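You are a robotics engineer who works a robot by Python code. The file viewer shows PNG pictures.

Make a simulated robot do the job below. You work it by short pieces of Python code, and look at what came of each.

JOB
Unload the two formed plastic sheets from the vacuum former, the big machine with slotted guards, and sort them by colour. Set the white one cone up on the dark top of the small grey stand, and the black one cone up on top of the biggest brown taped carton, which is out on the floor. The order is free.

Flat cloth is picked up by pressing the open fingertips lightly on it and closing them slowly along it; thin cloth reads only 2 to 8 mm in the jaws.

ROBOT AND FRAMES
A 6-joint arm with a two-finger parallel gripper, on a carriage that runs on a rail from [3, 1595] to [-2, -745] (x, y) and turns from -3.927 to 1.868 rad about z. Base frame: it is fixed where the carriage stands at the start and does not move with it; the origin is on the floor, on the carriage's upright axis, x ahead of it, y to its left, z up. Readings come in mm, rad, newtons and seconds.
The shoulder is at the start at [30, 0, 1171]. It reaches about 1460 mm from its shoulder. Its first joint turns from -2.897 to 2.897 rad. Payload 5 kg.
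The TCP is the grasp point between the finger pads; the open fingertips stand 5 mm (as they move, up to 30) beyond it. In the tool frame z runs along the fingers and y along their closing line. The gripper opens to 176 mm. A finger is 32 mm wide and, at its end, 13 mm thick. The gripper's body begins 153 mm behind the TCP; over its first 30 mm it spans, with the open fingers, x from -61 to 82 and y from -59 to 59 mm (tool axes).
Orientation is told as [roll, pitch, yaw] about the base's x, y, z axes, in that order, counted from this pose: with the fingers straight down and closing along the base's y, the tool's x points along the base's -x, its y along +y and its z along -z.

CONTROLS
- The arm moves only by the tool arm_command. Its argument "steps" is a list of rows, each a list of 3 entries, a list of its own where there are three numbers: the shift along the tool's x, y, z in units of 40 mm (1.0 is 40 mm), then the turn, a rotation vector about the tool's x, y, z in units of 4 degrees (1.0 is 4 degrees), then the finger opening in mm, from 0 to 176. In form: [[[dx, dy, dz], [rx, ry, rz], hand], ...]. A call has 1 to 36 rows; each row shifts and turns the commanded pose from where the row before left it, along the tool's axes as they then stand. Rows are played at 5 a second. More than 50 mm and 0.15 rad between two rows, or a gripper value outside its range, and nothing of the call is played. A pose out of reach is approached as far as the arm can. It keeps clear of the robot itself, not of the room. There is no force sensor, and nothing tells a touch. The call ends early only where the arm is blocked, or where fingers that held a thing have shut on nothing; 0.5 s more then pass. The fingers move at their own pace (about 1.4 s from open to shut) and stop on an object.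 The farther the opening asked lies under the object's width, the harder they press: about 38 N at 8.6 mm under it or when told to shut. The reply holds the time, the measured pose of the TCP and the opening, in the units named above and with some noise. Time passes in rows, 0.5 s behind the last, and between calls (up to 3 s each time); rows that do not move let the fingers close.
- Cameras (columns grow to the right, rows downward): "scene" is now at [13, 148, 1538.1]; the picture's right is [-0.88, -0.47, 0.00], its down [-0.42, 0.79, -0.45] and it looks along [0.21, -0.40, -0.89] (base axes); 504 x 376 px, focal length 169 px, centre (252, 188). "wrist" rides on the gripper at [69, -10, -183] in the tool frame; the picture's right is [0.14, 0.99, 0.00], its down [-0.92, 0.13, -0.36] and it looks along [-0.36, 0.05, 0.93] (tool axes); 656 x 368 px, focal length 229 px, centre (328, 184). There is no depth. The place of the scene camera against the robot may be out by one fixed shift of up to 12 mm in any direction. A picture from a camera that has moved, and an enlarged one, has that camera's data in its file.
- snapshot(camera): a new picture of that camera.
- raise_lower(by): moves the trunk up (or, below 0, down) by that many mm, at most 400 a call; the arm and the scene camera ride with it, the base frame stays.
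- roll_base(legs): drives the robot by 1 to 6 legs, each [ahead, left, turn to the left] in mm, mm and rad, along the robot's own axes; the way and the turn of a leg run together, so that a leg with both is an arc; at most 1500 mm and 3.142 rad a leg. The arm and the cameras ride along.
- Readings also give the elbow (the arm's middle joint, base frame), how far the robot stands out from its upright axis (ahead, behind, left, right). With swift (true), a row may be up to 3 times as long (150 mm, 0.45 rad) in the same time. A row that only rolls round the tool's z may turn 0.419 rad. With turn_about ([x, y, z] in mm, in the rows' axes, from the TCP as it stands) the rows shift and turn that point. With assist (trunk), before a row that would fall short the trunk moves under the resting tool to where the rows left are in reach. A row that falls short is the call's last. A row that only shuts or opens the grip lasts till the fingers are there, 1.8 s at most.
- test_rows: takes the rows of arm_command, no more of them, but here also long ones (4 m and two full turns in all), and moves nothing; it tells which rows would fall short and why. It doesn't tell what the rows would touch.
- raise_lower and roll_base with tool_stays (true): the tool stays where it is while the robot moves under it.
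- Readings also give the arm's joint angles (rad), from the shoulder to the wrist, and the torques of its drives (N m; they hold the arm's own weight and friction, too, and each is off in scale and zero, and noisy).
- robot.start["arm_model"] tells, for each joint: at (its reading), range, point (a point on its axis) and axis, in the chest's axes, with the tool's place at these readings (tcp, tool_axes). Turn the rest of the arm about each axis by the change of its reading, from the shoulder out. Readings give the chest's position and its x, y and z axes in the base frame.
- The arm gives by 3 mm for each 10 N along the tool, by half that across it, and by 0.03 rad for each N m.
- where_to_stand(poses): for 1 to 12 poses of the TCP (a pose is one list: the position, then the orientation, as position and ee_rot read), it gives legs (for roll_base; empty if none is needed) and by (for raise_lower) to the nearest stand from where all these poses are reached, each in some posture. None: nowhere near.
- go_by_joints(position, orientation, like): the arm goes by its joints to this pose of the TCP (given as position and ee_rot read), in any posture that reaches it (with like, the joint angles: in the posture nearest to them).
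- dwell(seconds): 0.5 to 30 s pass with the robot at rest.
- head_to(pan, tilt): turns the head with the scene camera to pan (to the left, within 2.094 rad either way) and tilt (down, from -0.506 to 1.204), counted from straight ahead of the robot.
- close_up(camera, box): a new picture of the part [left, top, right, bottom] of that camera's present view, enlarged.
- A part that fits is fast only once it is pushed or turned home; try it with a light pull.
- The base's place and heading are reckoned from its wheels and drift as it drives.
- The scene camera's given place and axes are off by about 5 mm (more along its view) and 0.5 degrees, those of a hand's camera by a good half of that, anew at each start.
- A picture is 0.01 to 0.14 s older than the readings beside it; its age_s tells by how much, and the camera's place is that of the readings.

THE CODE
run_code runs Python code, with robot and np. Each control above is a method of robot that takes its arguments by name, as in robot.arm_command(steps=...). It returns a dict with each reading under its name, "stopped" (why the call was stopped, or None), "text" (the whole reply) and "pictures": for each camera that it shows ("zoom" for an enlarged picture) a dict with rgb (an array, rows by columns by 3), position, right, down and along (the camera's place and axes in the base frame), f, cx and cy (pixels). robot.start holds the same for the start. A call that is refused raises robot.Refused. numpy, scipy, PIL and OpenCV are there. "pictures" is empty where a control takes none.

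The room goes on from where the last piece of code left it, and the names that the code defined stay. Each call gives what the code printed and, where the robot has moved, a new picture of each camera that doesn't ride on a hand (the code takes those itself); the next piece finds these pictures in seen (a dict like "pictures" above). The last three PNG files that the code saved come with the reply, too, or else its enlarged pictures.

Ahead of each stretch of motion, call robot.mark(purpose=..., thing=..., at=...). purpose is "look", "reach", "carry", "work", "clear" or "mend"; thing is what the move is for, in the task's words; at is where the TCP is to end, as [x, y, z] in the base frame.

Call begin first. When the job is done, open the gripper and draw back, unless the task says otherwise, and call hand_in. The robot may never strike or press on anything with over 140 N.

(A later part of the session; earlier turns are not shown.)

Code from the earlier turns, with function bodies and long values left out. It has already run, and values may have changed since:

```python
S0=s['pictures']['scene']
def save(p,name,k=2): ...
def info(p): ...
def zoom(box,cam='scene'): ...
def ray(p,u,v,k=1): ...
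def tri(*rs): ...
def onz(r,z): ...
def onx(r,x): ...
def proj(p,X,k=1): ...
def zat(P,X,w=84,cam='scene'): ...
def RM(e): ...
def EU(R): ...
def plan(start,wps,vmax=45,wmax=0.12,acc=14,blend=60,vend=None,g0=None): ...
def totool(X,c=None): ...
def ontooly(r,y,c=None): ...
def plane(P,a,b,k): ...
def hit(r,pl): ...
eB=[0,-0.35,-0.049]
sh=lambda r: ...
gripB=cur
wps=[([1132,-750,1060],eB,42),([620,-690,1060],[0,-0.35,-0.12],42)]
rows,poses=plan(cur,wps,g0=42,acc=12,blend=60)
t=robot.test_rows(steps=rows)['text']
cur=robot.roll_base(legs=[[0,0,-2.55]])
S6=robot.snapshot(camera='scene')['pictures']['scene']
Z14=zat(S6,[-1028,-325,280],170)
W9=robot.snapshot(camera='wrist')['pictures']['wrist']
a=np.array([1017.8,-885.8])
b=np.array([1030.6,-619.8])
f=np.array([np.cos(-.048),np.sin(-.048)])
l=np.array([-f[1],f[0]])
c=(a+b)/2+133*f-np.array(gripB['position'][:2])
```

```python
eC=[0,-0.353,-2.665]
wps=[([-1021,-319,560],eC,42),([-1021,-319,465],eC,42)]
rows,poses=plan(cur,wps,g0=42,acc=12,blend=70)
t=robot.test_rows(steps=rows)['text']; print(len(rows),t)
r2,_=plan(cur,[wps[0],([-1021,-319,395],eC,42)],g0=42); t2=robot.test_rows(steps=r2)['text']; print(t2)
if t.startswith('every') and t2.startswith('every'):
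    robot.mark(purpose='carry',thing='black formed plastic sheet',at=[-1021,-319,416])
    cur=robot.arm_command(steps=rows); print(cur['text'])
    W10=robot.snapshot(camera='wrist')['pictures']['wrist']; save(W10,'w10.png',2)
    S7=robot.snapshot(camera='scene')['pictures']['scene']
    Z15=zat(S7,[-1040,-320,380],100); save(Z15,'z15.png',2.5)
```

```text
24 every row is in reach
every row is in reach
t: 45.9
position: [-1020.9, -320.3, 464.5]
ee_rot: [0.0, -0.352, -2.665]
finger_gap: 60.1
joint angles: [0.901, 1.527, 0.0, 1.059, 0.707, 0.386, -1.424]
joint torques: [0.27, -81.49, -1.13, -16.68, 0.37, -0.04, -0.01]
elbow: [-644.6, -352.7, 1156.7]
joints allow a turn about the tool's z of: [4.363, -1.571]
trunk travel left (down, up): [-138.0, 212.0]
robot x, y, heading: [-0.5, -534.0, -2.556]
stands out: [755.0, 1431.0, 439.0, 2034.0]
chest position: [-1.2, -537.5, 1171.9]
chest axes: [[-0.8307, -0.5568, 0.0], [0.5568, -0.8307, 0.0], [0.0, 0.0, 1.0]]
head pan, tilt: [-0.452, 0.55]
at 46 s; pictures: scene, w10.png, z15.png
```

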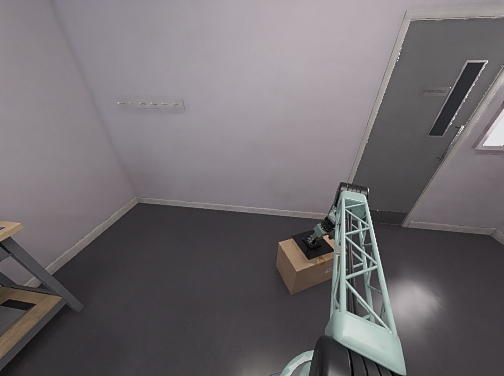

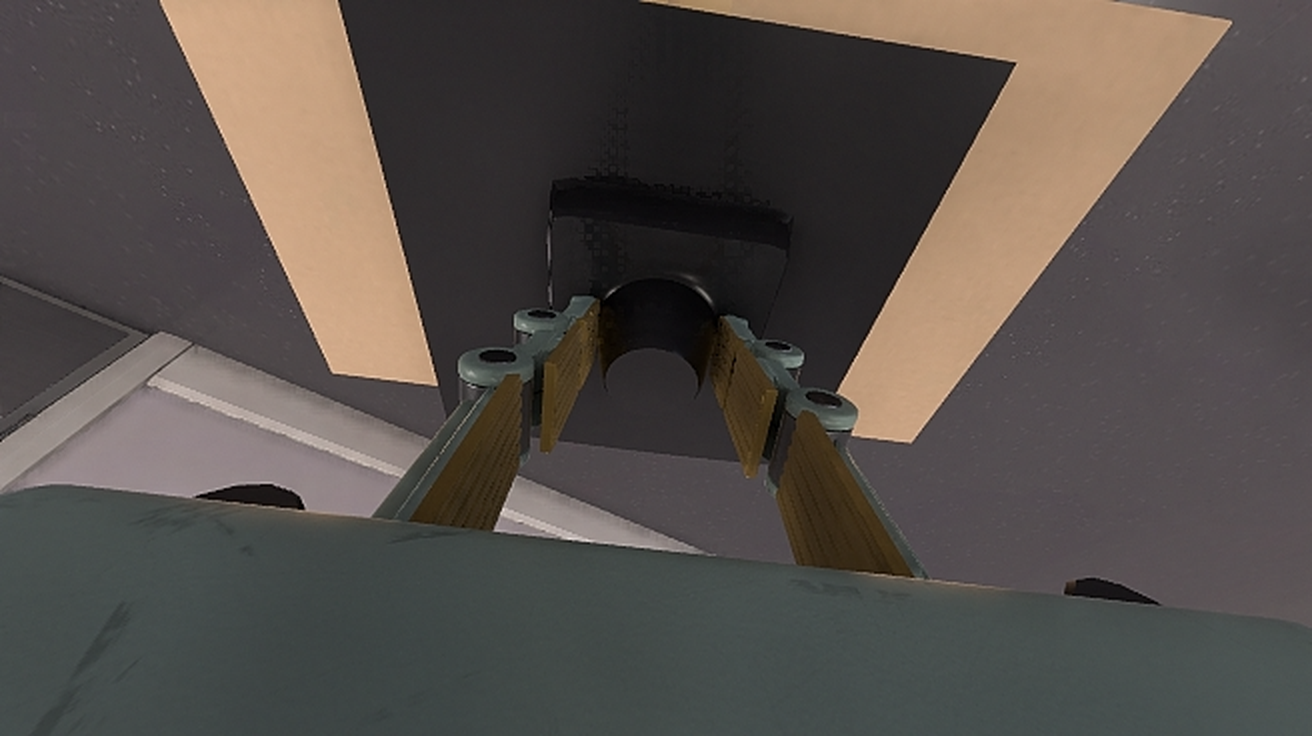

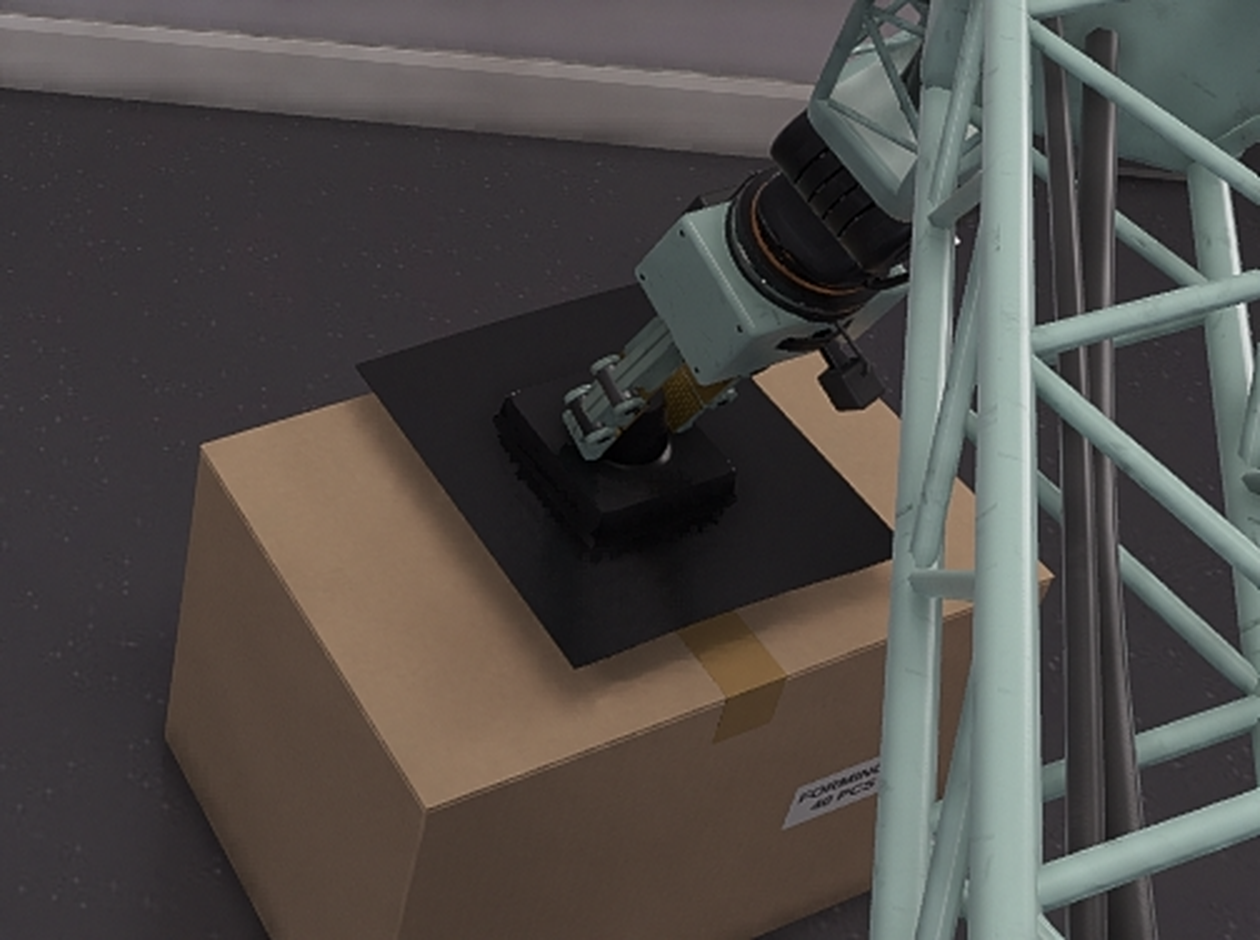

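```python
print(tri(ray(W10,332,373,2),ray(W9,235,202,2)))
pl=plane(W9,(144,14),(235,202),2);print([hit(ray(W10,*q,2),pl) for q in [(160,0),(332,373)]])
print(tri(ray(W10,1233,21,2),ray(Z15,426,809,2.5)),tri(ray(W10,913,443,2),ray(Z15,201,445,2.5)))
print('sheet corner',tri(ray(W10,1016,63,2),ray(Z15,576,668,2.5)))
f=np.array([np.cos(-2.665),np.sin(-2.665)]);l=np.array([-f[1],f[0]]);pc=np.array(cur['position'])
for h in (334,340,346):
    c=np.array([onz(ray(W10,*q,2),h) for q in [(1233,21),(913,443),(332,373)]])[:,:2]-pc[:2]
    print(h,(c@f).round(1),(c@l).round(1))
c=onz(ray(W10,1016,63,2),pc[2]-76)[:2]-pc[:2];print('sheet',c@f,c@l)
print('sheet far edge',[(onz(ray(W10,*q,2),pc[2]-76)[:2]-pc[:2])@f for q in [(560,440),(740,460)]])
```

```text
(array([-1285.9,  -165.7,   340.7]), [0.5, 0.5])
[array([-1105.1,    -3.6,   275.3]), array([-1330.5,  -154.9,   308.8])]
(array([-789.9, -473.5,  341.3]), [5.9, 5.9]) (array([-1056.9,  -617. ,   340.5]), [4.7, 4.7])
sheet corner (array([-865.5, -381.3,  393.7]), [5.7, 5.7])
334 [-140.6  168.3  172.2] [ 245.2  251.2 -265.8]
340 [-140.2  161.9  165.8] [ 239.8  245.6 -260.4]
346 [-140.   155.6  159.3] [ 234.2  239.9 -254.9]
sheet -114.92590342692921 125.7341509753978
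sheet far edge [np.float64(156.58482644499145), np.float64(154.29203752544092)]
at 46 s; pictures: none, as the robot has not moved
```

```python
tC=np.r_[pc[:2]-6*f,415.5]
robot.mark(purpose='carry',thing='black formed plastic sheet',at=tC.round().tolist())
rows,poses=plan(cur,[(tC,eC,42)],g0=42,vmax=15,acc=6)
cur=robot.arm_command(steps=rows); print(tC,cur['text'])
W11=robot.snapshot(camera='wrist')['pictures']['wrist']; save(W11,'w11.png',2)
Z16=zat(S7,[-1040,-320,380],100); save(Z16,'z16.png',2.5)
```

```text
[-1015.569  -317.547   415.5  ] t: 47.4
position: [-1015.1, -318.0, 416.3]
ee_rot: [0.0, -0.352, -2.665]
finger_gap: 59.5
joint angles: [0.906, 1.6, 0.0, 0.99, 0.71, 0.386, -1.433]
joint torques: [-0.58, -78.19, -1.78, -15.3, 0.56, -0.39, -0.3]
elbow: [-643.0, -356.4, 1106.7]
joints allow a turn about the tool's z of: [4.363, -1.571]
trunk travel left (down, up): [-138.0, 212.0]
robot x, y, heading: [-0.5, -534.0, -2.556]
stands out: [749.0, 1431.0, 439.0, 2034.0]
chest position: [-1.1, -537.6, 1171.9]
chest axes: [[-0.8306, -0.5568, 0.0001], [0.5568, -0.8306, -0.0001], [0.0001, 0.0, 1.0]]
head pan, tilt: [-0.452, 0.55]
at 47 s; pictures: scene, w11.png, z16.png
```

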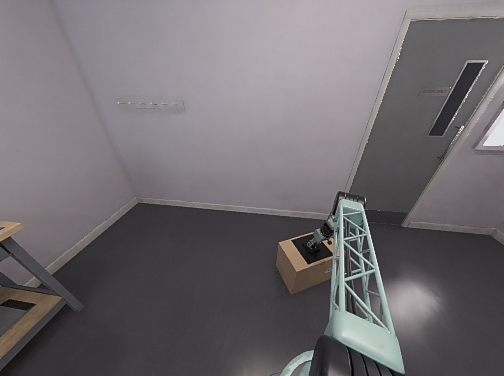

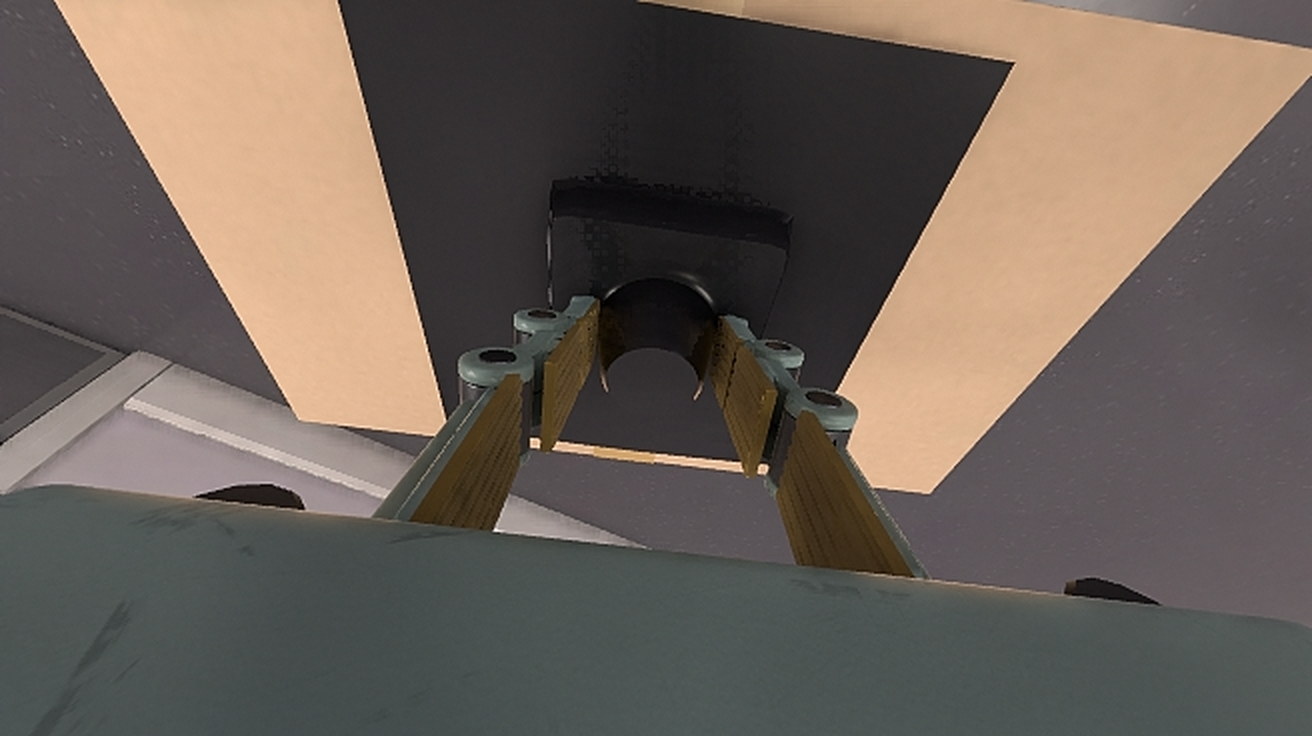

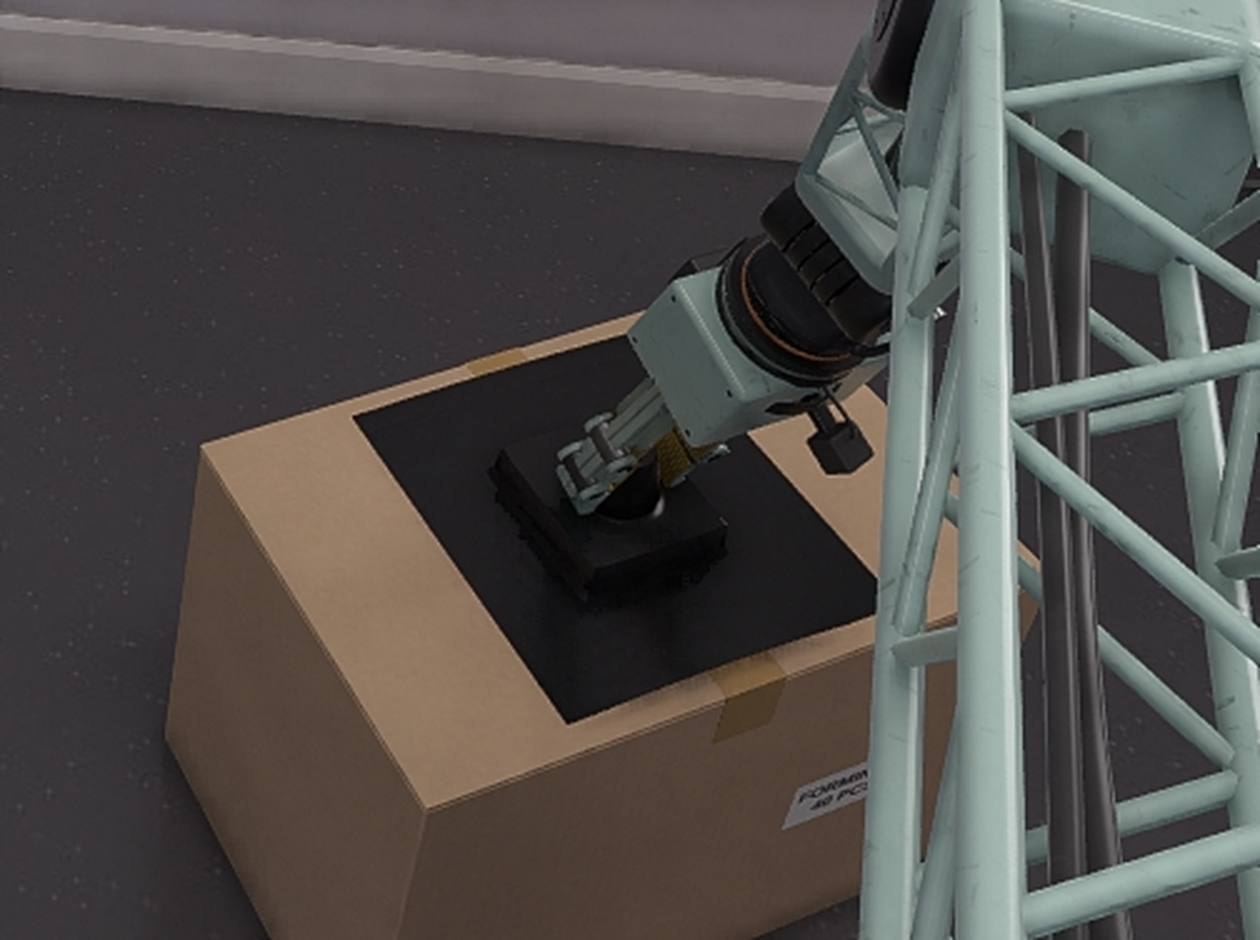

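```python
pc=np.array(cur['position']); tgt=np.r_[pc[:2]-70*f,pc[2]+240]
robot.mark(purpose='clear',thing='black formed plastic sheet',at=tgt.round().tolist())
rows,poses=plan(cur,[(tgt,eC,176)],g0=100,vmax=45,acc=16)
cur=robot.arm_command(steps=[[[0,0,0],[0,0,0],100]]+rows); print(cur['text'])
W12=robot.snapshot(camera='wrist')['pictures']['wrist']; save(W12,'w12.png',2)
Z17=zat(S7,[-1040,-320,380],100); save(Z17,'z17.png',2.5)
```

```text
t: 50.2
position: [-952.0, -285.3, 654.4]
ee_rot: [-0.002, -0.355, -2.668]
finger_gap: 176.1
joint angles: [0.963, 1.203, 0.0, 1.45, 0.833, 0.358, -1.613]
joint torques: [0.27, -74.59, -1.67, -14.53, 0.62, 0.2, -0.18]
elbow: [-606.7, -329.1, 1362.6]
joints allow a turn about the tool's z of: [4.538, -1.396]
trunk travel left (down, up): [-138.0, 212.0]
robot x, y, heading: [-0.5, -534.0, -2.556]
stands out: [677.0, 1431.0, 439.0, 2034.0]
chest position: [-1.2, -537.5, 1171.8]
chest axes: [[-0.8306, -0.5568, 0.0], [0.5568, -0.8306, 0.0], [0.0, 0.0, 1.0]]
head pan, tilt: [-0.452, 0.55]
at 50 s; pictures: scene, w12.png, z17.png
```

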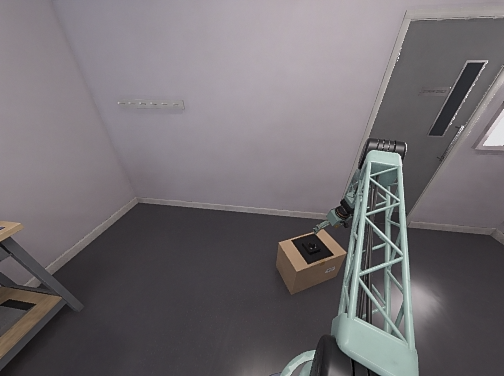

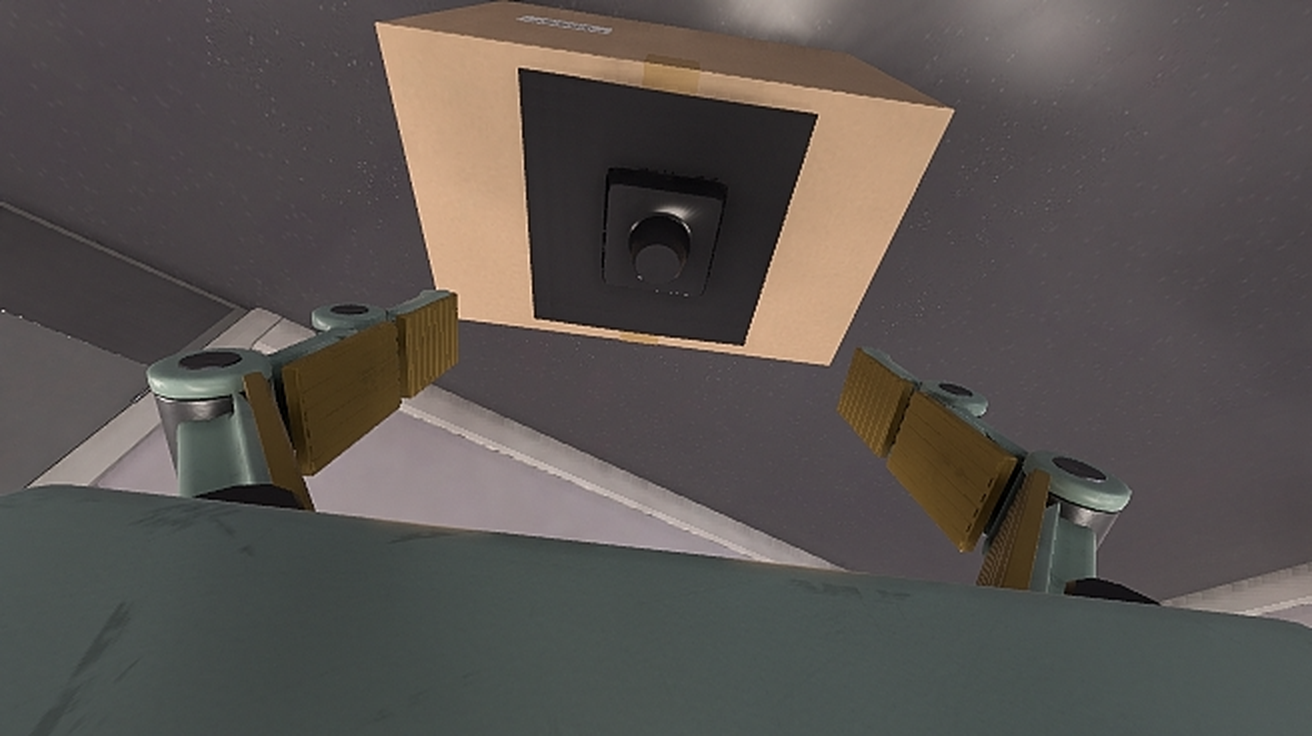

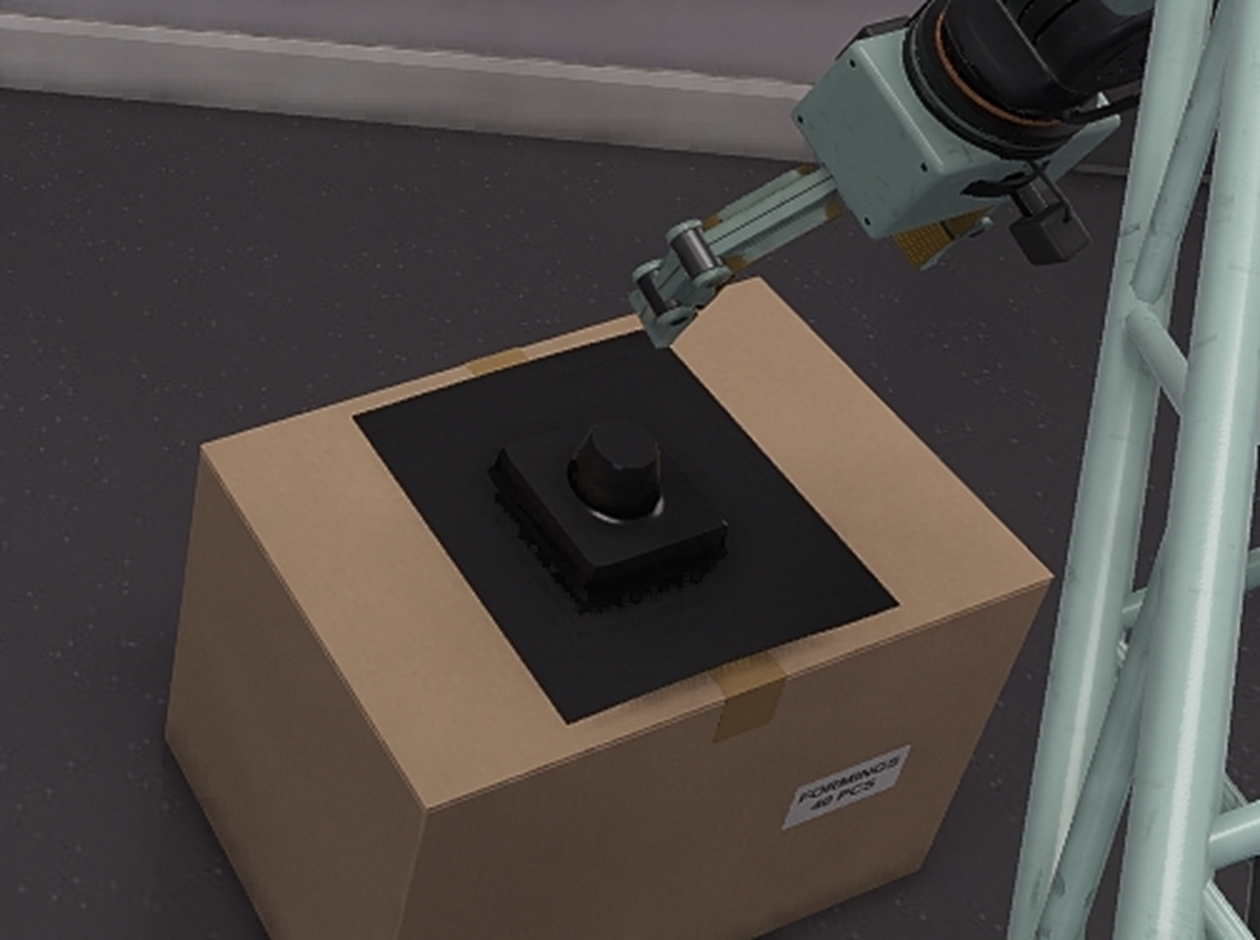

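Request:
hand_in()

```text
Handed in.
```

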